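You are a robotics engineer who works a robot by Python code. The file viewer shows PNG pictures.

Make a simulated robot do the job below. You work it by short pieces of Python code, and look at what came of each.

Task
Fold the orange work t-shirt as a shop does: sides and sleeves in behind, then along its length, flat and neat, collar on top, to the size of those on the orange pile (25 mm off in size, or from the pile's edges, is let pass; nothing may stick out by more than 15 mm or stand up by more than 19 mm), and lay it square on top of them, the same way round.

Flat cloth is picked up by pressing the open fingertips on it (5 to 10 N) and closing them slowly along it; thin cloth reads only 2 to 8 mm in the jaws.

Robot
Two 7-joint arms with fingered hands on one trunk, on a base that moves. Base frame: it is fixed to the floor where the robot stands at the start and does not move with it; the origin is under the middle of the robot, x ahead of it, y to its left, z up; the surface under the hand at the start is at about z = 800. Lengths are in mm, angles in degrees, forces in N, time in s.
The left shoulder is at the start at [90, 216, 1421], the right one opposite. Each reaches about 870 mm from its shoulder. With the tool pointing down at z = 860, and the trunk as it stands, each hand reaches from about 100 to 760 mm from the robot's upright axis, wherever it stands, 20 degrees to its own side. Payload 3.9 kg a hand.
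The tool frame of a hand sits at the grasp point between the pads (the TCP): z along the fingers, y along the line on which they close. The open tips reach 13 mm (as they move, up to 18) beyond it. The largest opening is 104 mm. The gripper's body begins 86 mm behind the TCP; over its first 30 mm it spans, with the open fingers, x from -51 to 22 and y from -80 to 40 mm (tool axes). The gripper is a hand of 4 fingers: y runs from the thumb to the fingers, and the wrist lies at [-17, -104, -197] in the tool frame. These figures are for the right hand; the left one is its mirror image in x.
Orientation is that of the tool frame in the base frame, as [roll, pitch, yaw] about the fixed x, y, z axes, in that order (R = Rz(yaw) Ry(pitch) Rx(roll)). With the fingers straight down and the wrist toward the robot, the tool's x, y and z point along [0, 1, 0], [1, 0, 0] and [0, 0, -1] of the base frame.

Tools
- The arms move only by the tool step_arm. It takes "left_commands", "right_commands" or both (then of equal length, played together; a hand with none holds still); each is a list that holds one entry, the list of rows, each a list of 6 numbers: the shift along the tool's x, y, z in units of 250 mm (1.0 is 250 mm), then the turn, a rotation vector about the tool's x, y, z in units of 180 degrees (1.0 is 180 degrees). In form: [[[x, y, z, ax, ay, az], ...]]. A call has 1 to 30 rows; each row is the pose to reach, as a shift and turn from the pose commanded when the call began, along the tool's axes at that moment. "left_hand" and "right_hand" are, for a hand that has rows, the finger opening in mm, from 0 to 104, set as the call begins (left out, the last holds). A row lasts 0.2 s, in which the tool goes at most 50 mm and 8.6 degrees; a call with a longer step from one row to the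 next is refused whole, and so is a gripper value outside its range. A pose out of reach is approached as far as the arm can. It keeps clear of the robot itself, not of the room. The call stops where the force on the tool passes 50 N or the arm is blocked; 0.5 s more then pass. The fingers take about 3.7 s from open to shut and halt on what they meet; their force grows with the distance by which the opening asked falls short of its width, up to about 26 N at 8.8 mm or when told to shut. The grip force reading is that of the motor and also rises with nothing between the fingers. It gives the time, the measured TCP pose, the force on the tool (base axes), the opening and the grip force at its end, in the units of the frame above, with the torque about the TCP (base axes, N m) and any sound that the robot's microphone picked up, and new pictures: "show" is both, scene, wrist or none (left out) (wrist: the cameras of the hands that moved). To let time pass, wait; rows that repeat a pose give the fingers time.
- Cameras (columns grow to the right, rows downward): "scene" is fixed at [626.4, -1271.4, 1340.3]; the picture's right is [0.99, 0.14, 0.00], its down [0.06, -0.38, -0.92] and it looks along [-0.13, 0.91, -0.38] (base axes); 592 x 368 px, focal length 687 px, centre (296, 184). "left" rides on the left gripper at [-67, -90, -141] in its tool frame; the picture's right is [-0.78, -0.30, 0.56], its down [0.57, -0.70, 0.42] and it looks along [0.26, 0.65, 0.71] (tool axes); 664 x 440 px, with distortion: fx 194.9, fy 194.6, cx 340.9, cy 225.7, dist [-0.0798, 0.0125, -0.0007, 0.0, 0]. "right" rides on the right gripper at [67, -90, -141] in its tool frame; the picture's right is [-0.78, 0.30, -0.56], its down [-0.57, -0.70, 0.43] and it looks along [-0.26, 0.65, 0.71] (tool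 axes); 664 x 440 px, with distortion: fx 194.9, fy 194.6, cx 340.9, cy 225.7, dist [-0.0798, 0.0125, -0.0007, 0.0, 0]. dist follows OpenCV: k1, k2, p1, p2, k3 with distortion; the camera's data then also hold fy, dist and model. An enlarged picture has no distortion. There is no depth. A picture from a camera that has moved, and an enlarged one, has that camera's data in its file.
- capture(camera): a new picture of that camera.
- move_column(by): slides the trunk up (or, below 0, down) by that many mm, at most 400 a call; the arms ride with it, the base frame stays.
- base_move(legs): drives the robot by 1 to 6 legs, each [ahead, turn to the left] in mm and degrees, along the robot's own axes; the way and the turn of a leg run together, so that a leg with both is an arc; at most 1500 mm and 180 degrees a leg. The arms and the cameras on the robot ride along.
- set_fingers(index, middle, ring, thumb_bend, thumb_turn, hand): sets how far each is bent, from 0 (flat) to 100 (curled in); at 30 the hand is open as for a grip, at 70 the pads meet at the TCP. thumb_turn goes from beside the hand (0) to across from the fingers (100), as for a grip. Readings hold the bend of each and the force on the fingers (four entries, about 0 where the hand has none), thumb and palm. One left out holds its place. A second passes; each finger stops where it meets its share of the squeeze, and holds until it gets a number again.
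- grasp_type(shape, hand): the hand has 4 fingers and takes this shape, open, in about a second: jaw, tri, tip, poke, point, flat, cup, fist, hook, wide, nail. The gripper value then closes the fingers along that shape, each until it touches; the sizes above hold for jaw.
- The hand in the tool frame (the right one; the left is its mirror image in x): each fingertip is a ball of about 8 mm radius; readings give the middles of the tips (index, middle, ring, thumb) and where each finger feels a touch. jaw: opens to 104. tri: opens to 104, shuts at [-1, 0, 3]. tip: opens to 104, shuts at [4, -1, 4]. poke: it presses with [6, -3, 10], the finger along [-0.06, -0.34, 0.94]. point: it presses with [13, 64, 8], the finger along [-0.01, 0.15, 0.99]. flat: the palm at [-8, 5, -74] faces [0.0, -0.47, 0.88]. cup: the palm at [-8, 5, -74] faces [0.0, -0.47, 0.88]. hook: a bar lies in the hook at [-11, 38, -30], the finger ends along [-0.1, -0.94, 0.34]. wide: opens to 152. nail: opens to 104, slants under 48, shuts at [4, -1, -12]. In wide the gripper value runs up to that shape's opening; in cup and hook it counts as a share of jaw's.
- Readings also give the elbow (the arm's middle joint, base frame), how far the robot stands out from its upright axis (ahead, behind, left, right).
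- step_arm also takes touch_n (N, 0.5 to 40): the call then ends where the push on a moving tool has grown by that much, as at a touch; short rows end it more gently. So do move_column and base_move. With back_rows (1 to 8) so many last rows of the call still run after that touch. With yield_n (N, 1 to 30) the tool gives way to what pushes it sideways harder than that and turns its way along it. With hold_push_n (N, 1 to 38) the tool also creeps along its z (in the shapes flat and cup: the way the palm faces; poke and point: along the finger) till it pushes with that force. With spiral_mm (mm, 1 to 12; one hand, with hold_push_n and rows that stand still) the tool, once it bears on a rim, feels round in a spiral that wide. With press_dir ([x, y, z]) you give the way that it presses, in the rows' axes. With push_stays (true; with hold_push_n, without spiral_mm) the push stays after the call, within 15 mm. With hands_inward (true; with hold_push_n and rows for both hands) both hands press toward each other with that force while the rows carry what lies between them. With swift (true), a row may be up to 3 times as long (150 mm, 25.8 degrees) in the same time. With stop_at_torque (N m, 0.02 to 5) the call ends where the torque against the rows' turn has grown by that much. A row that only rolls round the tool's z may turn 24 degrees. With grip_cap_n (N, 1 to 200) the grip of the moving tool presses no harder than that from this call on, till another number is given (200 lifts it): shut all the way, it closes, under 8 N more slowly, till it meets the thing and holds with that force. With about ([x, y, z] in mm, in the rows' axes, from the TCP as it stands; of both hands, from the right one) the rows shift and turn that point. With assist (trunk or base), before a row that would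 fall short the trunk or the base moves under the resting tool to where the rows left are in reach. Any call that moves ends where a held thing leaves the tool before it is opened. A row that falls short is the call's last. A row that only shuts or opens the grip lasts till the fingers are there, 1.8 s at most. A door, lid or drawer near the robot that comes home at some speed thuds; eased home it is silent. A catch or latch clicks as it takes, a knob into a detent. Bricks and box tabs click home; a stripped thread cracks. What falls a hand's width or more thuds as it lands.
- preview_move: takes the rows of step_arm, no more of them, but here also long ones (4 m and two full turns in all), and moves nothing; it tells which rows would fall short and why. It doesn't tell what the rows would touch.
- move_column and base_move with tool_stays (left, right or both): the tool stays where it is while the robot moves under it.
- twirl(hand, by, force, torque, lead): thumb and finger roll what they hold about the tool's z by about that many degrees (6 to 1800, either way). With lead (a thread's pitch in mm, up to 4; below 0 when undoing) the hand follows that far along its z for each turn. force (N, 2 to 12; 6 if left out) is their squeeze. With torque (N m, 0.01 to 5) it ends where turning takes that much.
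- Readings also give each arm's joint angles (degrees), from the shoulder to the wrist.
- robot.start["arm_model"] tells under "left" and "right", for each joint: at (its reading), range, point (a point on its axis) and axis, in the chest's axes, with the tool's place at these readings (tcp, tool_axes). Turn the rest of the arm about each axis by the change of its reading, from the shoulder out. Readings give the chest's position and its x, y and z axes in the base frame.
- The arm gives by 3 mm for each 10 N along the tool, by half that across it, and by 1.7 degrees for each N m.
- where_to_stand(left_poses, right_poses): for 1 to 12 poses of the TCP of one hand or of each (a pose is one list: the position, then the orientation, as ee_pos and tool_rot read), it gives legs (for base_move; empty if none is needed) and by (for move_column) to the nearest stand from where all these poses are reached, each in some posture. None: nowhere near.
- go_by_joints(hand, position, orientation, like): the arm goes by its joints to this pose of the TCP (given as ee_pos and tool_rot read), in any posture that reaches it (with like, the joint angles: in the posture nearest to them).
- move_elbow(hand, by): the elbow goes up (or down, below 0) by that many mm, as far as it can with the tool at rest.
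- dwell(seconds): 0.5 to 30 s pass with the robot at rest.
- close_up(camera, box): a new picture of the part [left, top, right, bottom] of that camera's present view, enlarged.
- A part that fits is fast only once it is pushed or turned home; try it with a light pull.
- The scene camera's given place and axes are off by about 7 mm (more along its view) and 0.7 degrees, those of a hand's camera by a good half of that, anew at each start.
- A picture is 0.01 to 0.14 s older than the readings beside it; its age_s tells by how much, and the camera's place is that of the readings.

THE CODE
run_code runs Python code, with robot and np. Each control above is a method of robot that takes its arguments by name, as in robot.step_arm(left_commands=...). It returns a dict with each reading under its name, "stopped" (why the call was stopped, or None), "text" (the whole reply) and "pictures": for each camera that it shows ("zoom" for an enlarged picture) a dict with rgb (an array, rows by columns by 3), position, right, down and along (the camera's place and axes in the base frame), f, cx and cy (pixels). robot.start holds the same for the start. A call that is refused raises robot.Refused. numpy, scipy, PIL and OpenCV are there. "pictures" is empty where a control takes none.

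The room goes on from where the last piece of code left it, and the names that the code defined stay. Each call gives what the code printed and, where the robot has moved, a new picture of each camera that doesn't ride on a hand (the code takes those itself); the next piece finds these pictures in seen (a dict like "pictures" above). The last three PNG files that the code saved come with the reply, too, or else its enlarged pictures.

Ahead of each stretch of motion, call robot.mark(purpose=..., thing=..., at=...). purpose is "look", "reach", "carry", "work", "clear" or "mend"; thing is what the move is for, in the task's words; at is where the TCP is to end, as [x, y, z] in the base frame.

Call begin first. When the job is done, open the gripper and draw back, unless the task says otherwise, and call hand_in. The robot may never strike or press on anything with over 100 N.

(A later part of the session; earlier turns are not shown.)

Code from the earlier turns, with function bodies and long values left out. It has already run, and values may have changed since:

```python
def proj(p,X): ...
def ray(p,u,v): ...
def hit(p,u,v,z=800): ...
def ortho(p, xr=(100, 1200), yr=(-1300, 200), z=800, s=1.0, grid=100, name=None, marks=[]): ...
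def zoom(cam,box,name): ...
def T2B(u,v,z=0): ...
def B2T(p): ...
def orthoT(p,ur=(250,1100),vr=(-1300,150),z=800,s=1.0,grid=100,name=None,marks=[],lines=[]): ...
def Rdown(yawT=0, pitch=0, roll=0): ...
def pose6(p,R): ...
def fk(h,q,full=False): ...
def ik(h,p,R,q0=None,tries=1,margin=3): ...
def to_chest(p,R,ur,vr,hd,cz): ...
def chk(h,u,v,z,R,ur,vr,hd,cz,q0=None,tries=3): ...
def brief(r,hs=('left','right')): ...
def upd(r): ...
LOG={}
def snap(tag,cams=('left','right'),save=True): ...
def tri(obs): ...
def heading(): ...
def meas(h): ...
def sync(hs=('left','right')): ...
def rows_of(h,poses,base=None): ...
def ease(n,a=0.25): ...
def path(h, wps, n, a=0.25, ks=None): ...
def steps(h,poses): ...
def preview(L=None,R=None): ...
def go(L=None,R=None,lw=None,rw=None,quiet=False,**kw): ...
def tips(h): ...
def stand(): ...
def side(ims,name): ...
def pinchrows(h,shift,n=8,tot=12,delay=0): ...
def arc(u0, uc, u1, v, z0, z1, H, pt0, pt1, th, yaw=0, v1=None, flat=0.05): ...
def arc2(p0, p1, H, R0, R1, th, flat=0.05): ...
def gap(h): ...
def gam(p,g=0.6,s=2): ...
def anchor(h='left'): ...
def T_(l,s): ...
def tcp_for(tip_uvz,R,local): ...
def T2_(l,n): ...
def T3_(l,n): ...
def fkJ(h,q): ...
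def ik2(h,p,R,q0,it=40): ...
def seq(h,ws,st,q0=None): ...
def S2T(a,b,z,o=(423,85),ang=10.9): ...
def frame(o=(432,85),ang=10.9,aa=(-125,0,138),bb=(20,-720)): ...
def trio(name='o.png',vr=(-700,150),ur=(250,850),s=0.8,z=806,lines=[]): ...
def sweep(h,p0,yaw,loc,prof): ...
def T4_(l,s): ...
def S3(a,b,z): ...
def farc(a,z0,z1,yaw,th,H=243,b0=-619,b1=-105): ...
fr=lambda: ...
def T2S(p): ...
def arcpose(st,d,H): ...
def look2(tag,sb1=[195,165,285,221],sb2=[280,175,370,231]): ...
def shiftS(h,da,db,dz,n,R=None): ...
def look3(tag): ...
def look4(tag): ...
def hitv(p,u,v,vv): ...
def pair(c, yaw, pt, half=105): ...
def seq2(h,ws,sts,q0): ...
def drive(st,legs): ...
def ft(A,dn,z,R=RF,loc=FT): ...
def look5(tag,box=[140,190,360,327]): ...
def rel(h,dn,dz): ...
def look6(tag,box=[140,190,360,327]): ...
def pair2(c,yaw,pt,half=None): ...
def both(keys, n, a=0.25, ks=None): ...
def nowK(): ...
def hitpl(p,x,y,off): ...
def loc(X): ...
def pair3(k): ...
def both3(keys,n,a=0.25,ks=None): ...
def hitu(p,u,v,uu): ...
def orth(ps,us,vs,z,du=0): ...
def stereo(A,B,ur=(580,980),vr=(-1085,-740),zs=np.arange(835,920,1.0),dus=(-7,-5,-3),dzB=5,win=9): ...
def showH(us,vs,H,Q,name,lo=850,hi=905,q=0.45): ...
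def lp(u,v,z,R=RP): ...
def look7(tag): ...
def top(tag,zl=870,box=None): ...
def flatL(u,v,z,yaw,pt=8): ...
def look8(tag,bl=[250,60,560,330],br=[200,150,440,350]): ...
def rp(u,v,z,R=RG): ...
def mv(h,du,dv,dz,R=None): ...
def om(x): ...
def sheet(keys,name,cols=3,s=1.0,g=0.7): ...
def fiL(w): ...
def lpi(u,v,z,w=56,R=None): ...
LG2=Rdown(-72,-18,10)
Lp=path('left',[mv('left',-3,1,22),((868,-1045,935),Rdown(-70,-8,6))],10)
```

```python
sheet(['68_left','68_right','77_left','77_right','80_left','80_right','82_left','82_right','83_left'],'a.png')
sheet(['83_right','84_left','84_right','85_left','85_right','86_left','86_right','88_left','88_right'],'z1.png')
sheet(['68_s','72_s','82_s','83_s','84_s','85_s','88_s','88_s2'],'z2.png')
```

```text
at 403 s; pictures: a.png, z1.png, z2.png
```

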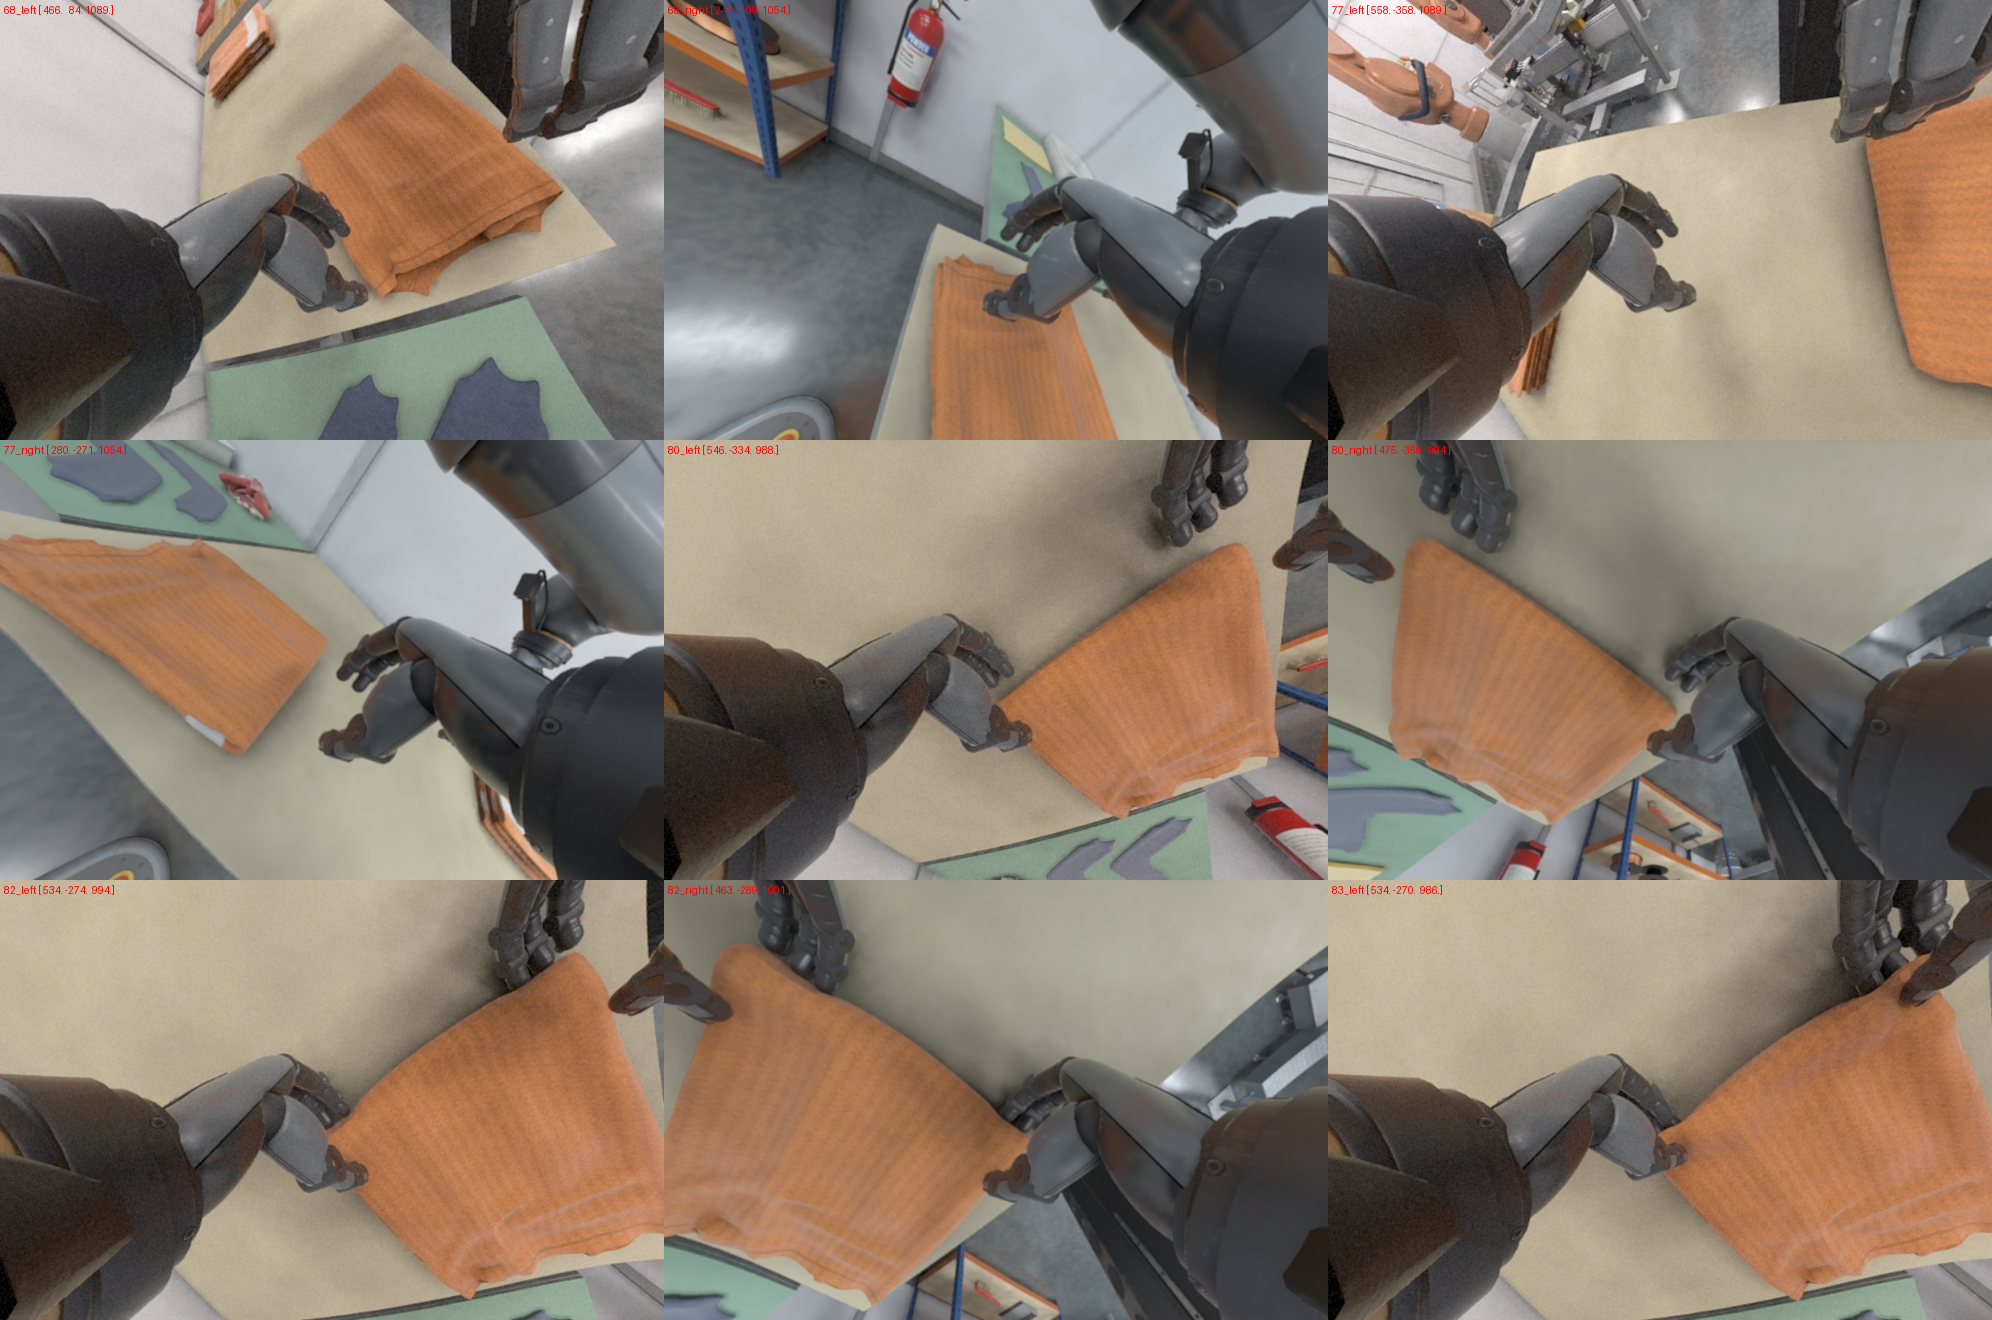

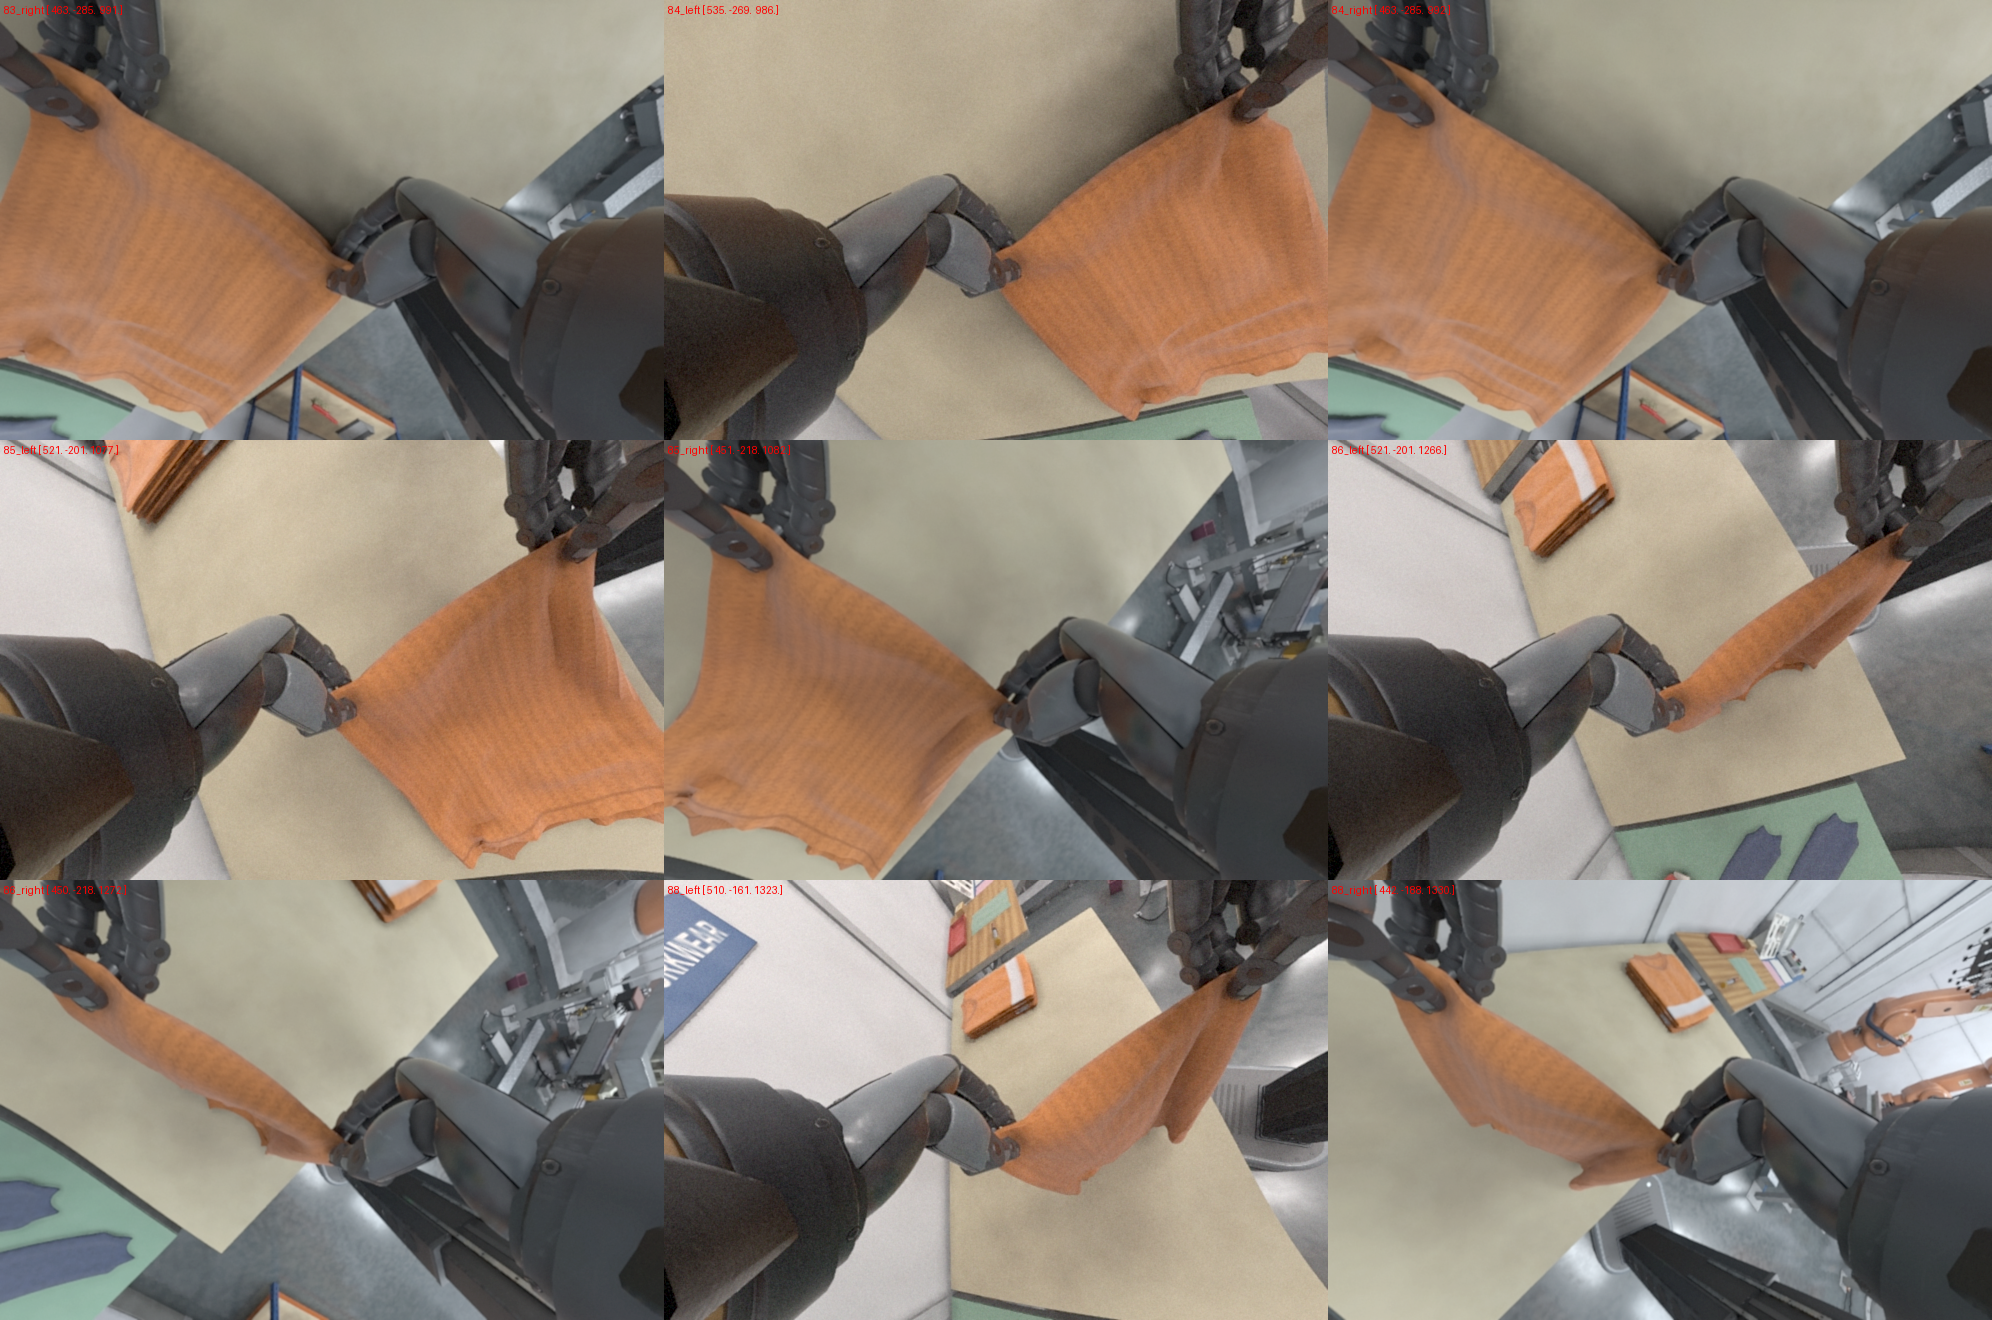

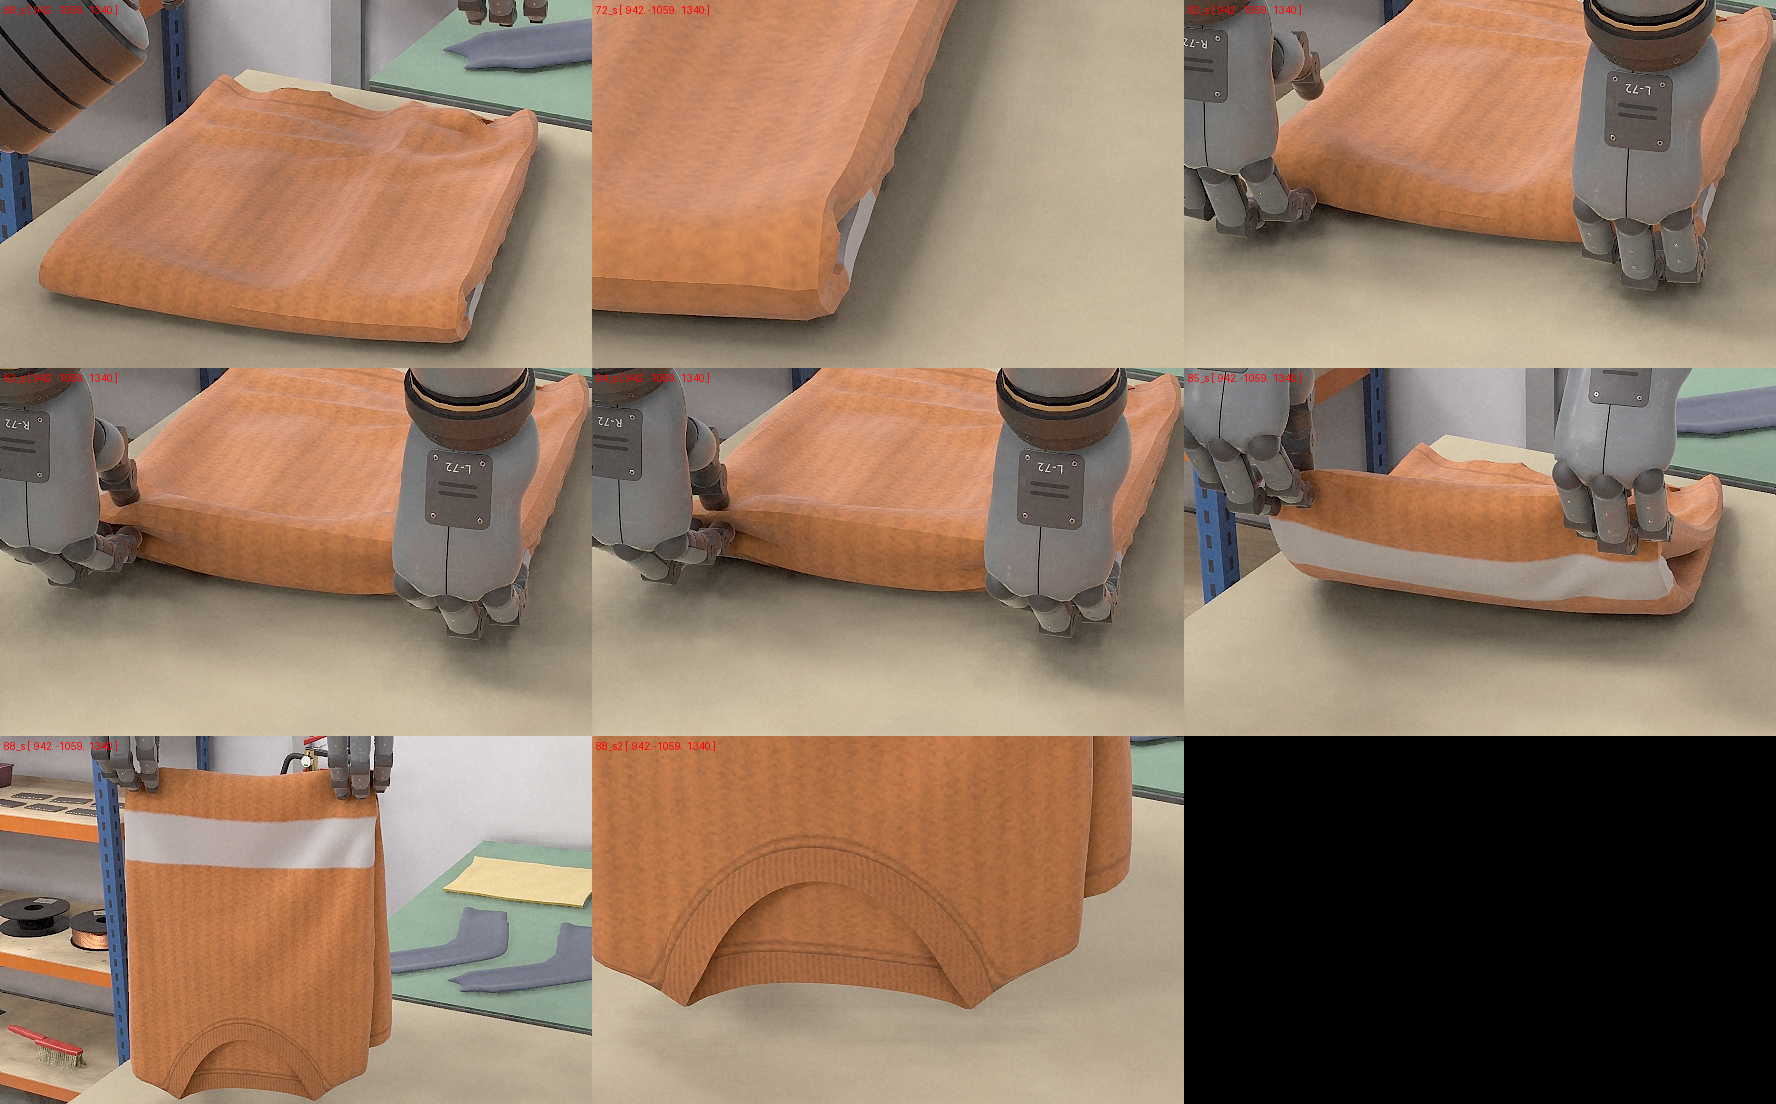

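```python
p=LOG['68_left']
orthoT(p,ur=(280,760),vr=(-320,180),z=815,s=2.2,grid=25,name='o.png')
pts=[B2T(hit(p,x,y,815)).round() for x,y in [(383,297),(563,190),(298,158),(404,62)]]
print(pts,np.linalg.norm(pts[0]-pts[1]),np.linalg.norm(pts[2]-pts[3]))
p=LOG['68_s']; pts=[B2T(hit(p,x,y,z)).round() for x,y,z in [(222,78,825),(537,115,825),(40,275,812),(470,330,812)]]
print(pts,np.linalg.norm(pts[0]-pts[1]),np.linalg.norm(pts[2]-pts[3]))
p=LOG['d6_r2']
print('lower edge', [B2T(hit(p,x,y,862)).round() for x,y in [(0,340),(200,425),(400,485),(600,514),(780,508)]])
print('pile edge', [B2T(hit(p,x,y,855)).round() for x,y in [(0,372),(200,440),(400,515),(600,580),(800,645)]])
p=LOG['d1_r']
print('before', [B2T(hit(p,x,y,862)).round() for x,y in [(0,345),(130,405),(300,455)]])
```

```text
[array([549.,  84., 815.]), array([308.,  43., 815.]), array([ 621., -226.,  815.]), array([ 356., -280.,  815.])] 244.46267608778237 270.4459280521709
[array([327.,  47., 825.]), array([573.,  77., 825.]), array([ 362., -256.,  812.]), array([ 630., -211.,  812.])] 247.8225171367606 271.7517249255283
lower edge [array([  716., -1119.,   862.]), array([  768., -1135.,   862.]), array([  837., -1145.,   862.]), array([  942., -1145.,   862.]), array([ 1114., -1126.,   862.])]
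pile edge [array([  719., -1123.,   855.]), array([  772., -1134.,   855.]), array([  841., -1151.,   855.]), array([  934., -1169.,   855.]), array([ 1068., -1195.,   855.])]
before [array([  702., -1137.,   862.]), array([  748., -1156.,   862.]), array([  824., -1177.,   862.])]
at 403 s; pictures: o.png
```

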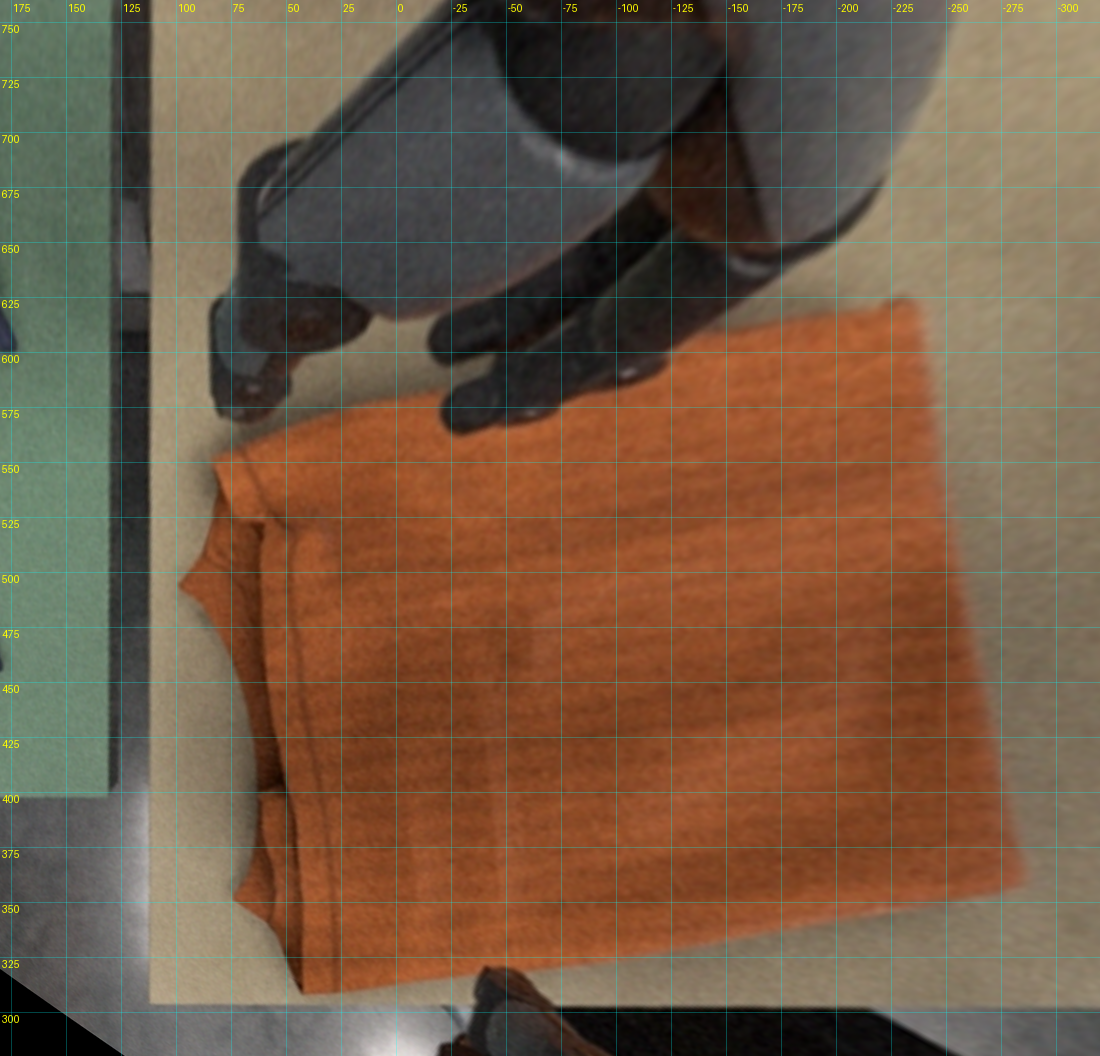

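```python
p=LOG['d6_r2']
for z in (860,866): print(z,'lower edge', [B2T(hit(p,x/2,y/2,z)).round()[:2] for x,y in [(0,340),(200,425),(400,485),(600,514),(780,508)]])
print('pile edge', [B2T(hit(p,x/2,y/2,855)).round()[:2] for x,y in [(0,372),(200,440),(400,515),(600,580),(800,645)]])
p=LOG['d1_r']
print('before', [B2T(hit(p,x/2,y/2,860)).round()[:2] for x,y in [(0,375),(130,415),(300,458)]])
p=LOG['d6_r4']
print('near end lower', [B2T(hit(p,x/2,y/2,860)).round()[:2] for x,y in [(555,590),(800,690),(1100,790)]])
print('near end pile', [B2T(hit(p,x/2,y/2,855)).round()[:2] for x,y in [(190,555),(560,640),(1000,790)]])
# hanging hem corners from the two hand cameras
print(tri([('93_l',(822-664),375),('93_r',(722-664),178)]), tri([('93_l',(1235-664),265),('93_r',(1090-664),335)]))
print(tri([('95_l',190,707-440),('95_r',270,554-440)]), tri([('95_l',385,600-440),('95_r',435,707-440)]))
```

```text
860 lower edge [array([  714., -1055.]), array([  744., -1060.]), array([  778., -1059.]), array([  821., -1049.]), array([  872., -1028.])]
866 lower edge [array([  712., -1062.]), array([  741., -1067.]), array([  774., -1066.]), array([  815., -1057.]), array([  864., -1036.])]
pile edge [array([  716., -1056.]), array([  746., -1057.]), array([  781., -1060.]), array([  821., -1061.]), array([  870., -1063.])]
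before [array([  692., -1057.]), array([  718., -1059.]), array([  758., -1057.])]
near end lower [array([  623., -1048.]), array([  649., -1051.]), array([  685., -1051.])]
near end pile [array([  595., -1057.]), array([  625., -1051.]), array([  673., -1053.])]
(array([ 526.3, -468.2,  981.8]), [1.6, 1.6]) (array([ 429.5, -644.2,  941.9]), [2.0, 2.0])
(array([ 907.5, -780.2,  880.7]), [0.0, 0.0]) (array([  898.6, -1031. ,   814.4]), [2.5, 2.5])
at 403 s; pictures: none, as the robot has not moved
```

```python
side([orthoT(LOG['95_l'],ur=(560,1000),vr=(-1100,-740),z=853,s=2.5,grid=20),orthoT(LOG['95_r'],ur=(560,1000),vr=(-1100,-740),z=858,s=2.5,grid=20)],'o.png')
sheet(['25_zs','27_left','30_zs','31_left','33_left','34_left','35_left','36_zs','54_s1'],'a.png')
side([gam(LOG[k],0.8,1) for k in ['31_pile','34_pile','68_pile']],'z1.png')
```

```text
at 403 s; pictures: o.png, a.png, z1.png
```

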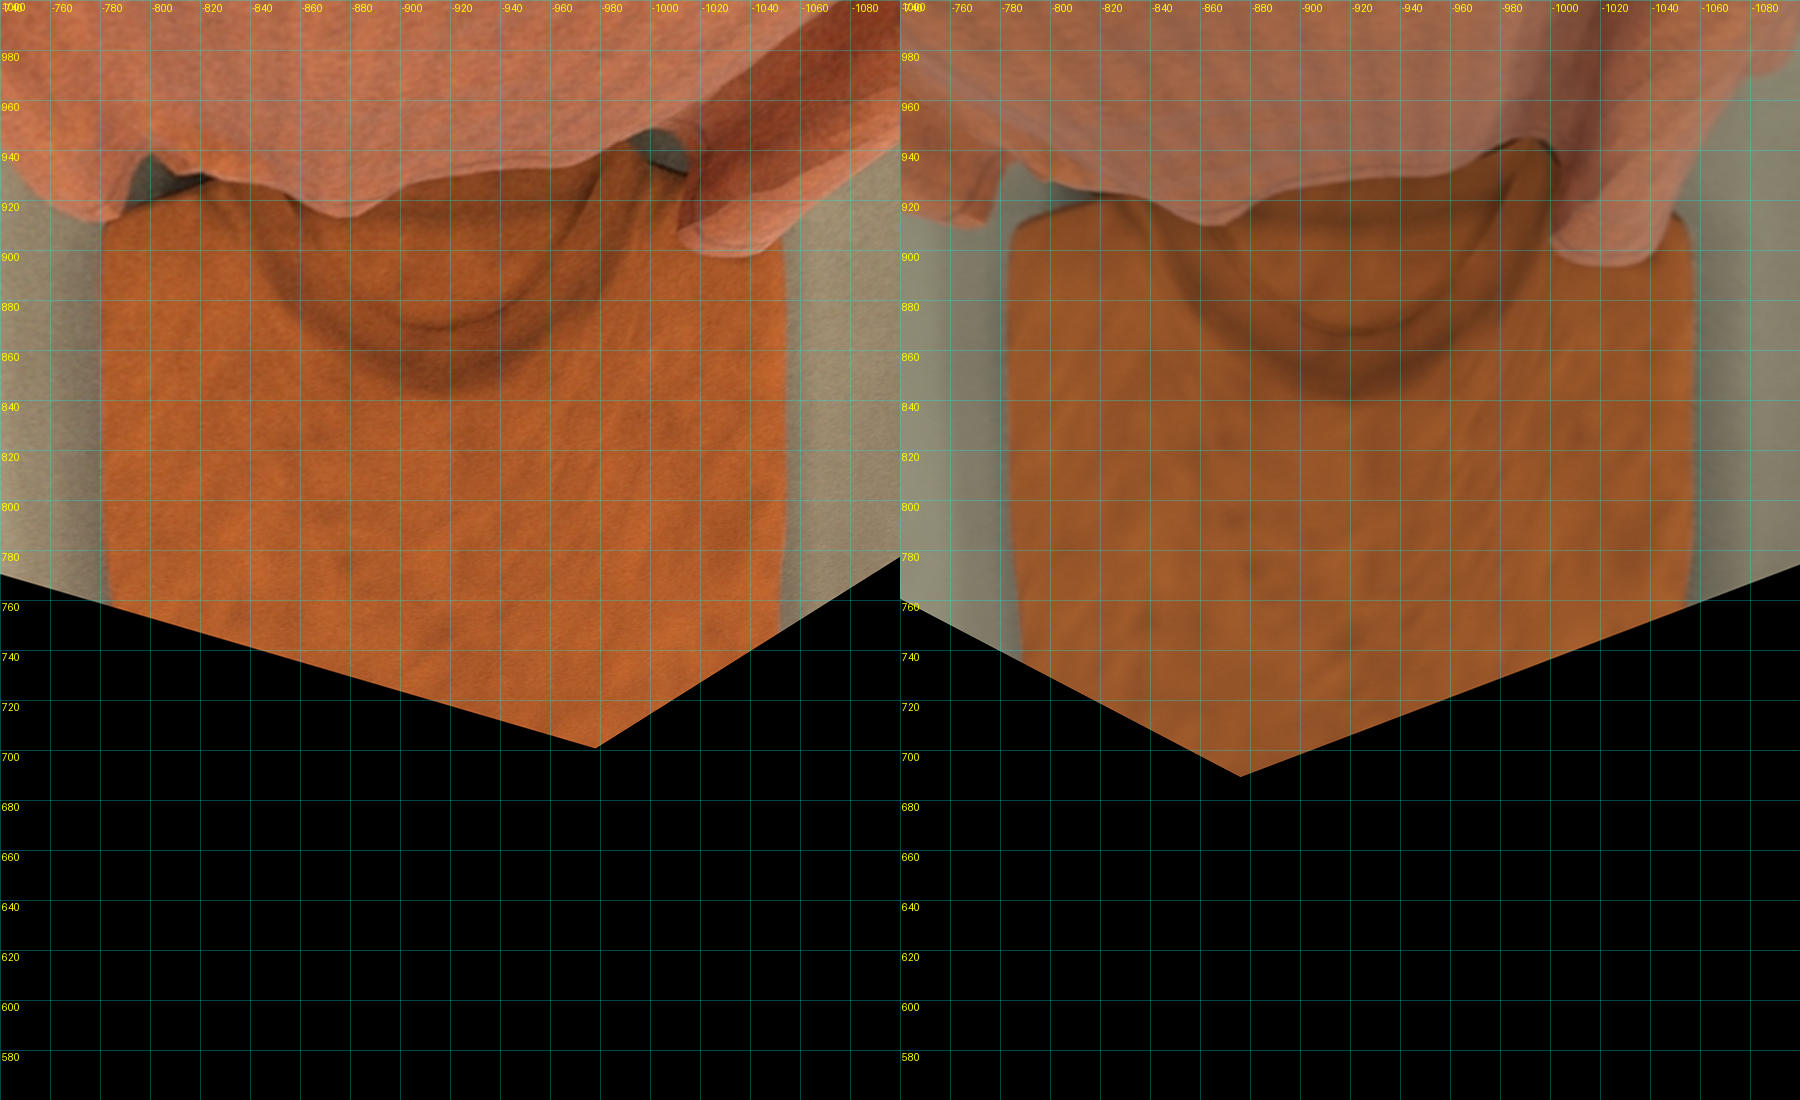

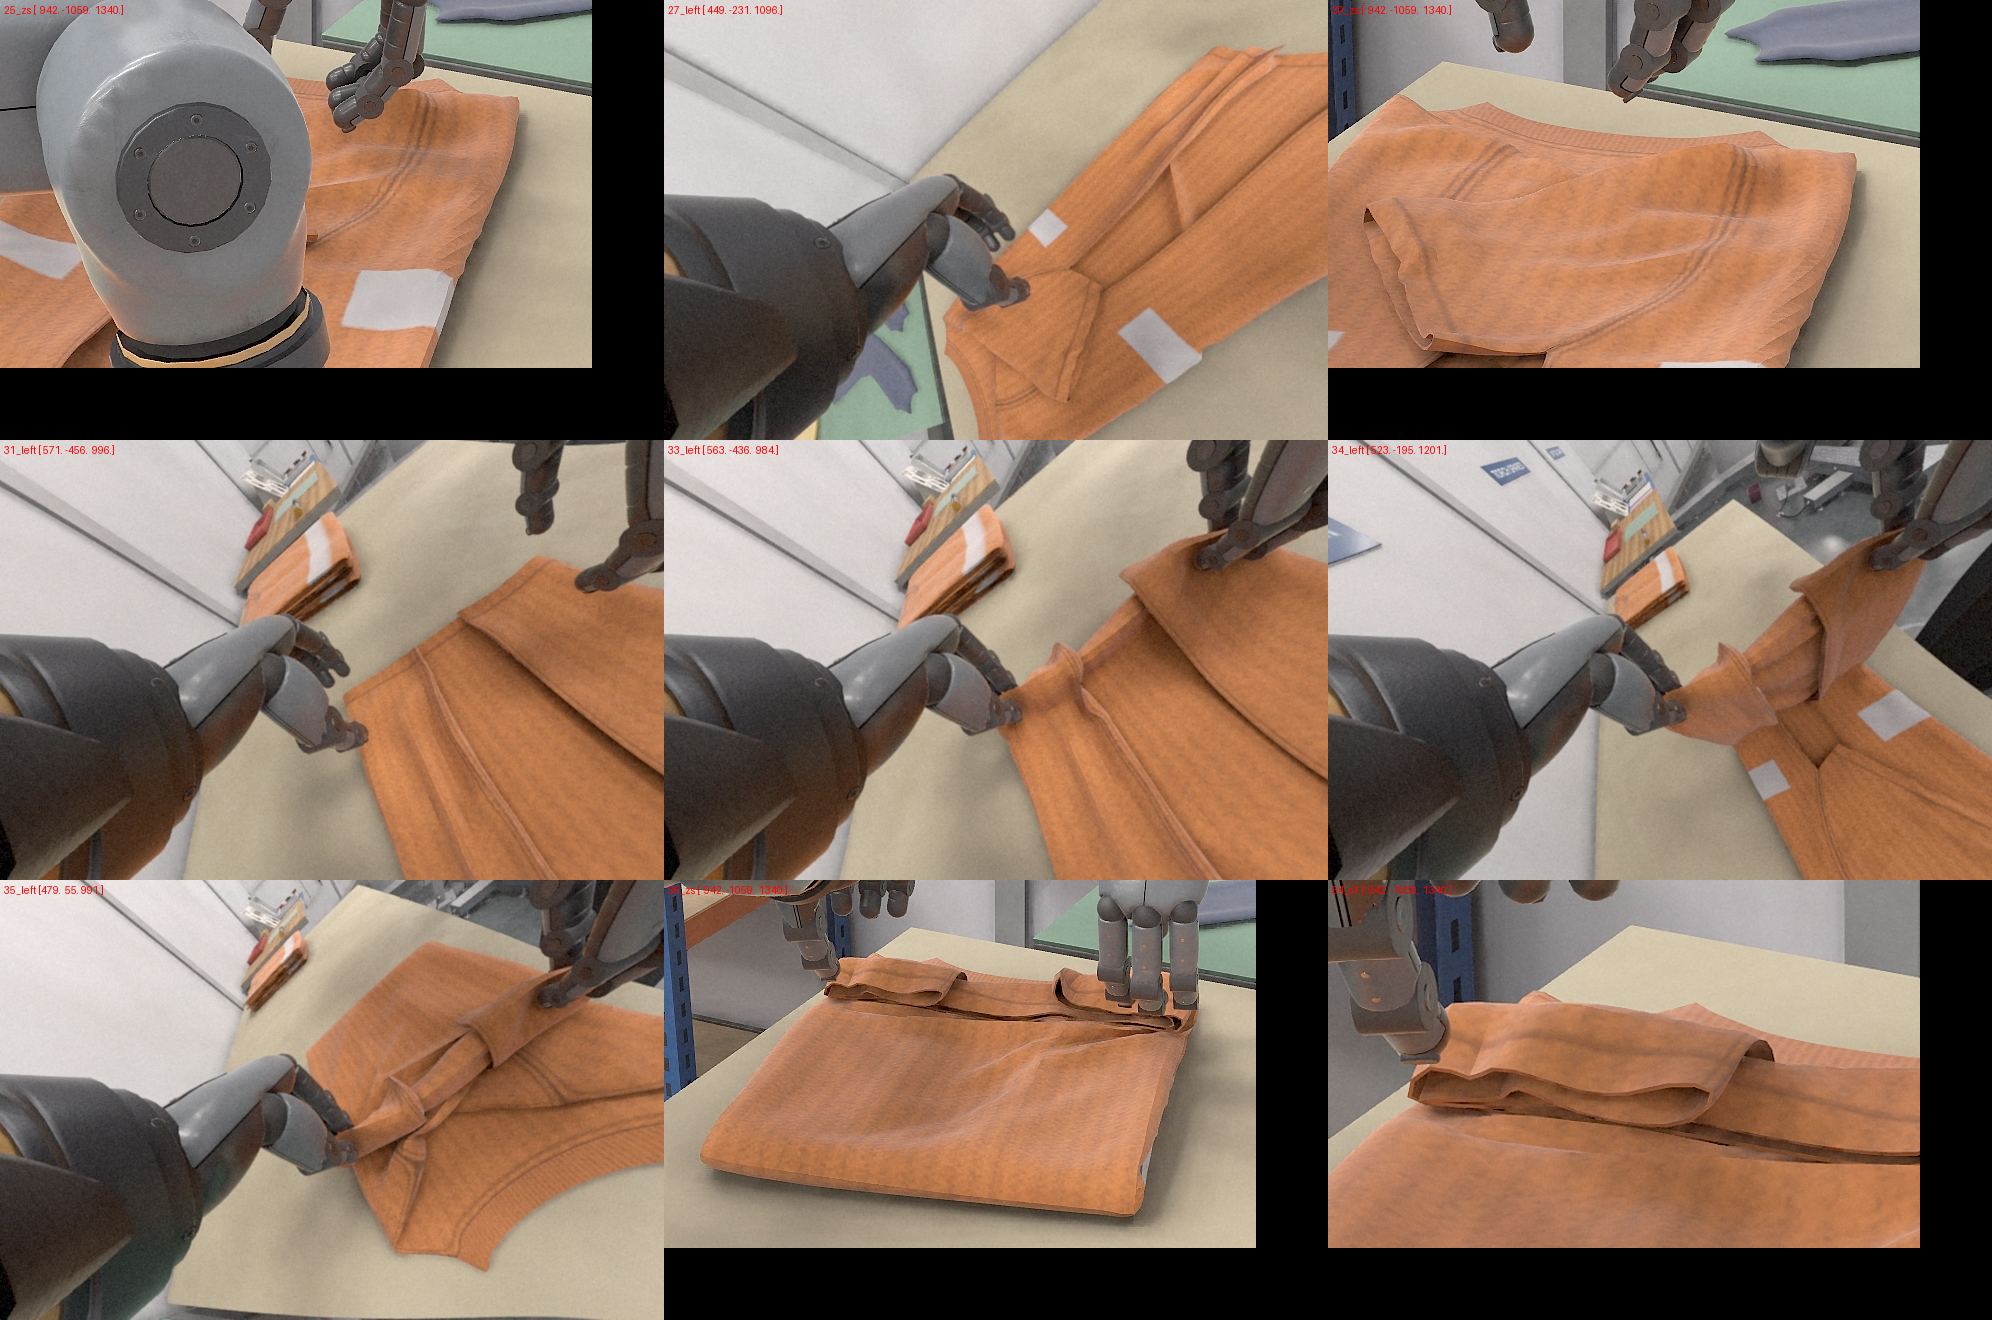

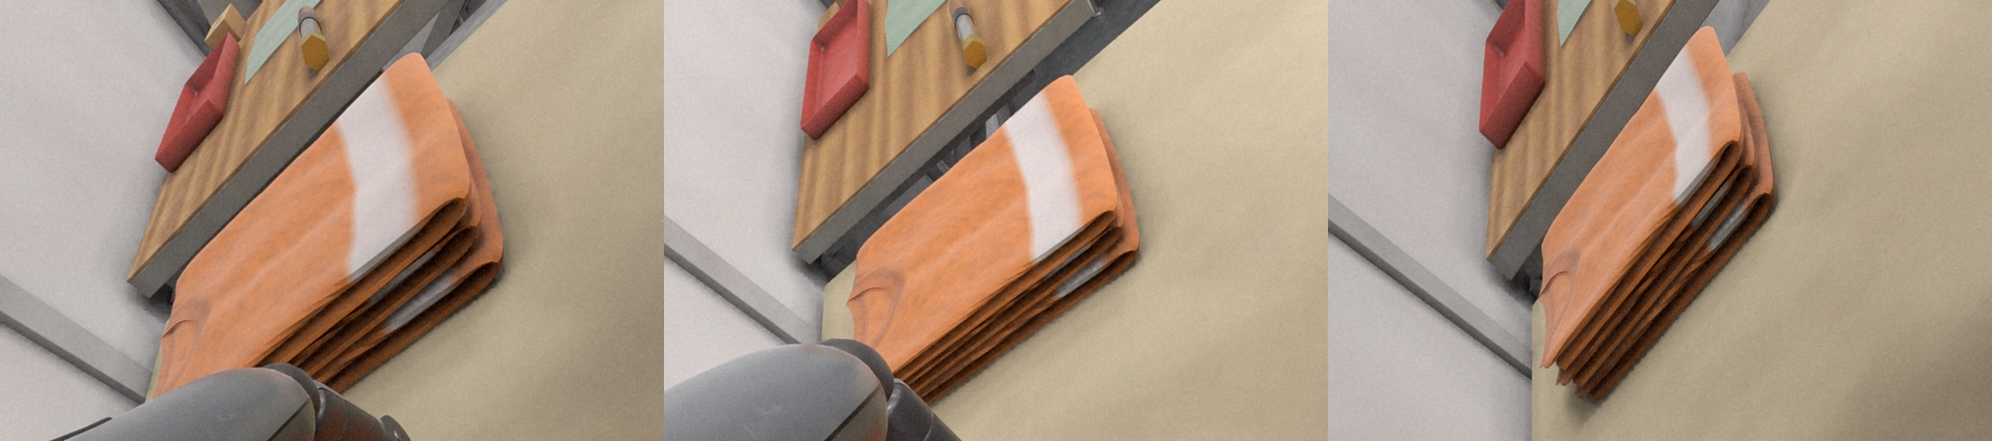

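```python
robot.mark(purpose='mend',thing='orange work t-shirt: draw the lower half straight and lay it down',at=[float(x) for x in T2B(880,-1074,874)])
Lp=path('left',[((876,-1070,905),Rdown(-72,-16,9)),((879,-1080,886),LG2),((880,-1075,875),LG2)],13,ks=np.array([0,0.42,0.75,1]))
preview(Lp,None)
r=go(Lp,None)
print(tips('left'),gap('left'))
look8('d7',bl=[270,160,560,400],br=[110,70,400,300])
```

```text
L steps [9.9 2.2]
every row is in reach
left fingertips at the last pose, as now bent (base frame): [[557.0, -1276.0, 868.0], [575.0, -1277.0, 870.0], [593.0, -1273.0, 878.0], [563.0, -1260.0, 876.0]]
t 406.0 stopped None robot [-57.0, -927.7, -33.6] chest z 1231.3
  left uvz [  880.2 -1075.1   875.2] rot [-161.9, -9.6, -0.5] F [-0.2, -1.1, 1.0] w 4.4 g 16.0 q [62.7, 14.8, -30.8, 33.4, -132.7, 66.3, 138.5]
  >> ["left joints allow a turn about the tool's z of: [10.0, -20.0]"]
[[  876.2 -1082.3   868. ]
 [  894.2 -1079.1   870.7]
 [  909.7 -1069.9   877.7]
 [  877.2 -1065.2   876.1]] [19.0, 22.7, 32.9]
at 406 s; pictures: scene, a.png, z1.png, z2.png
```

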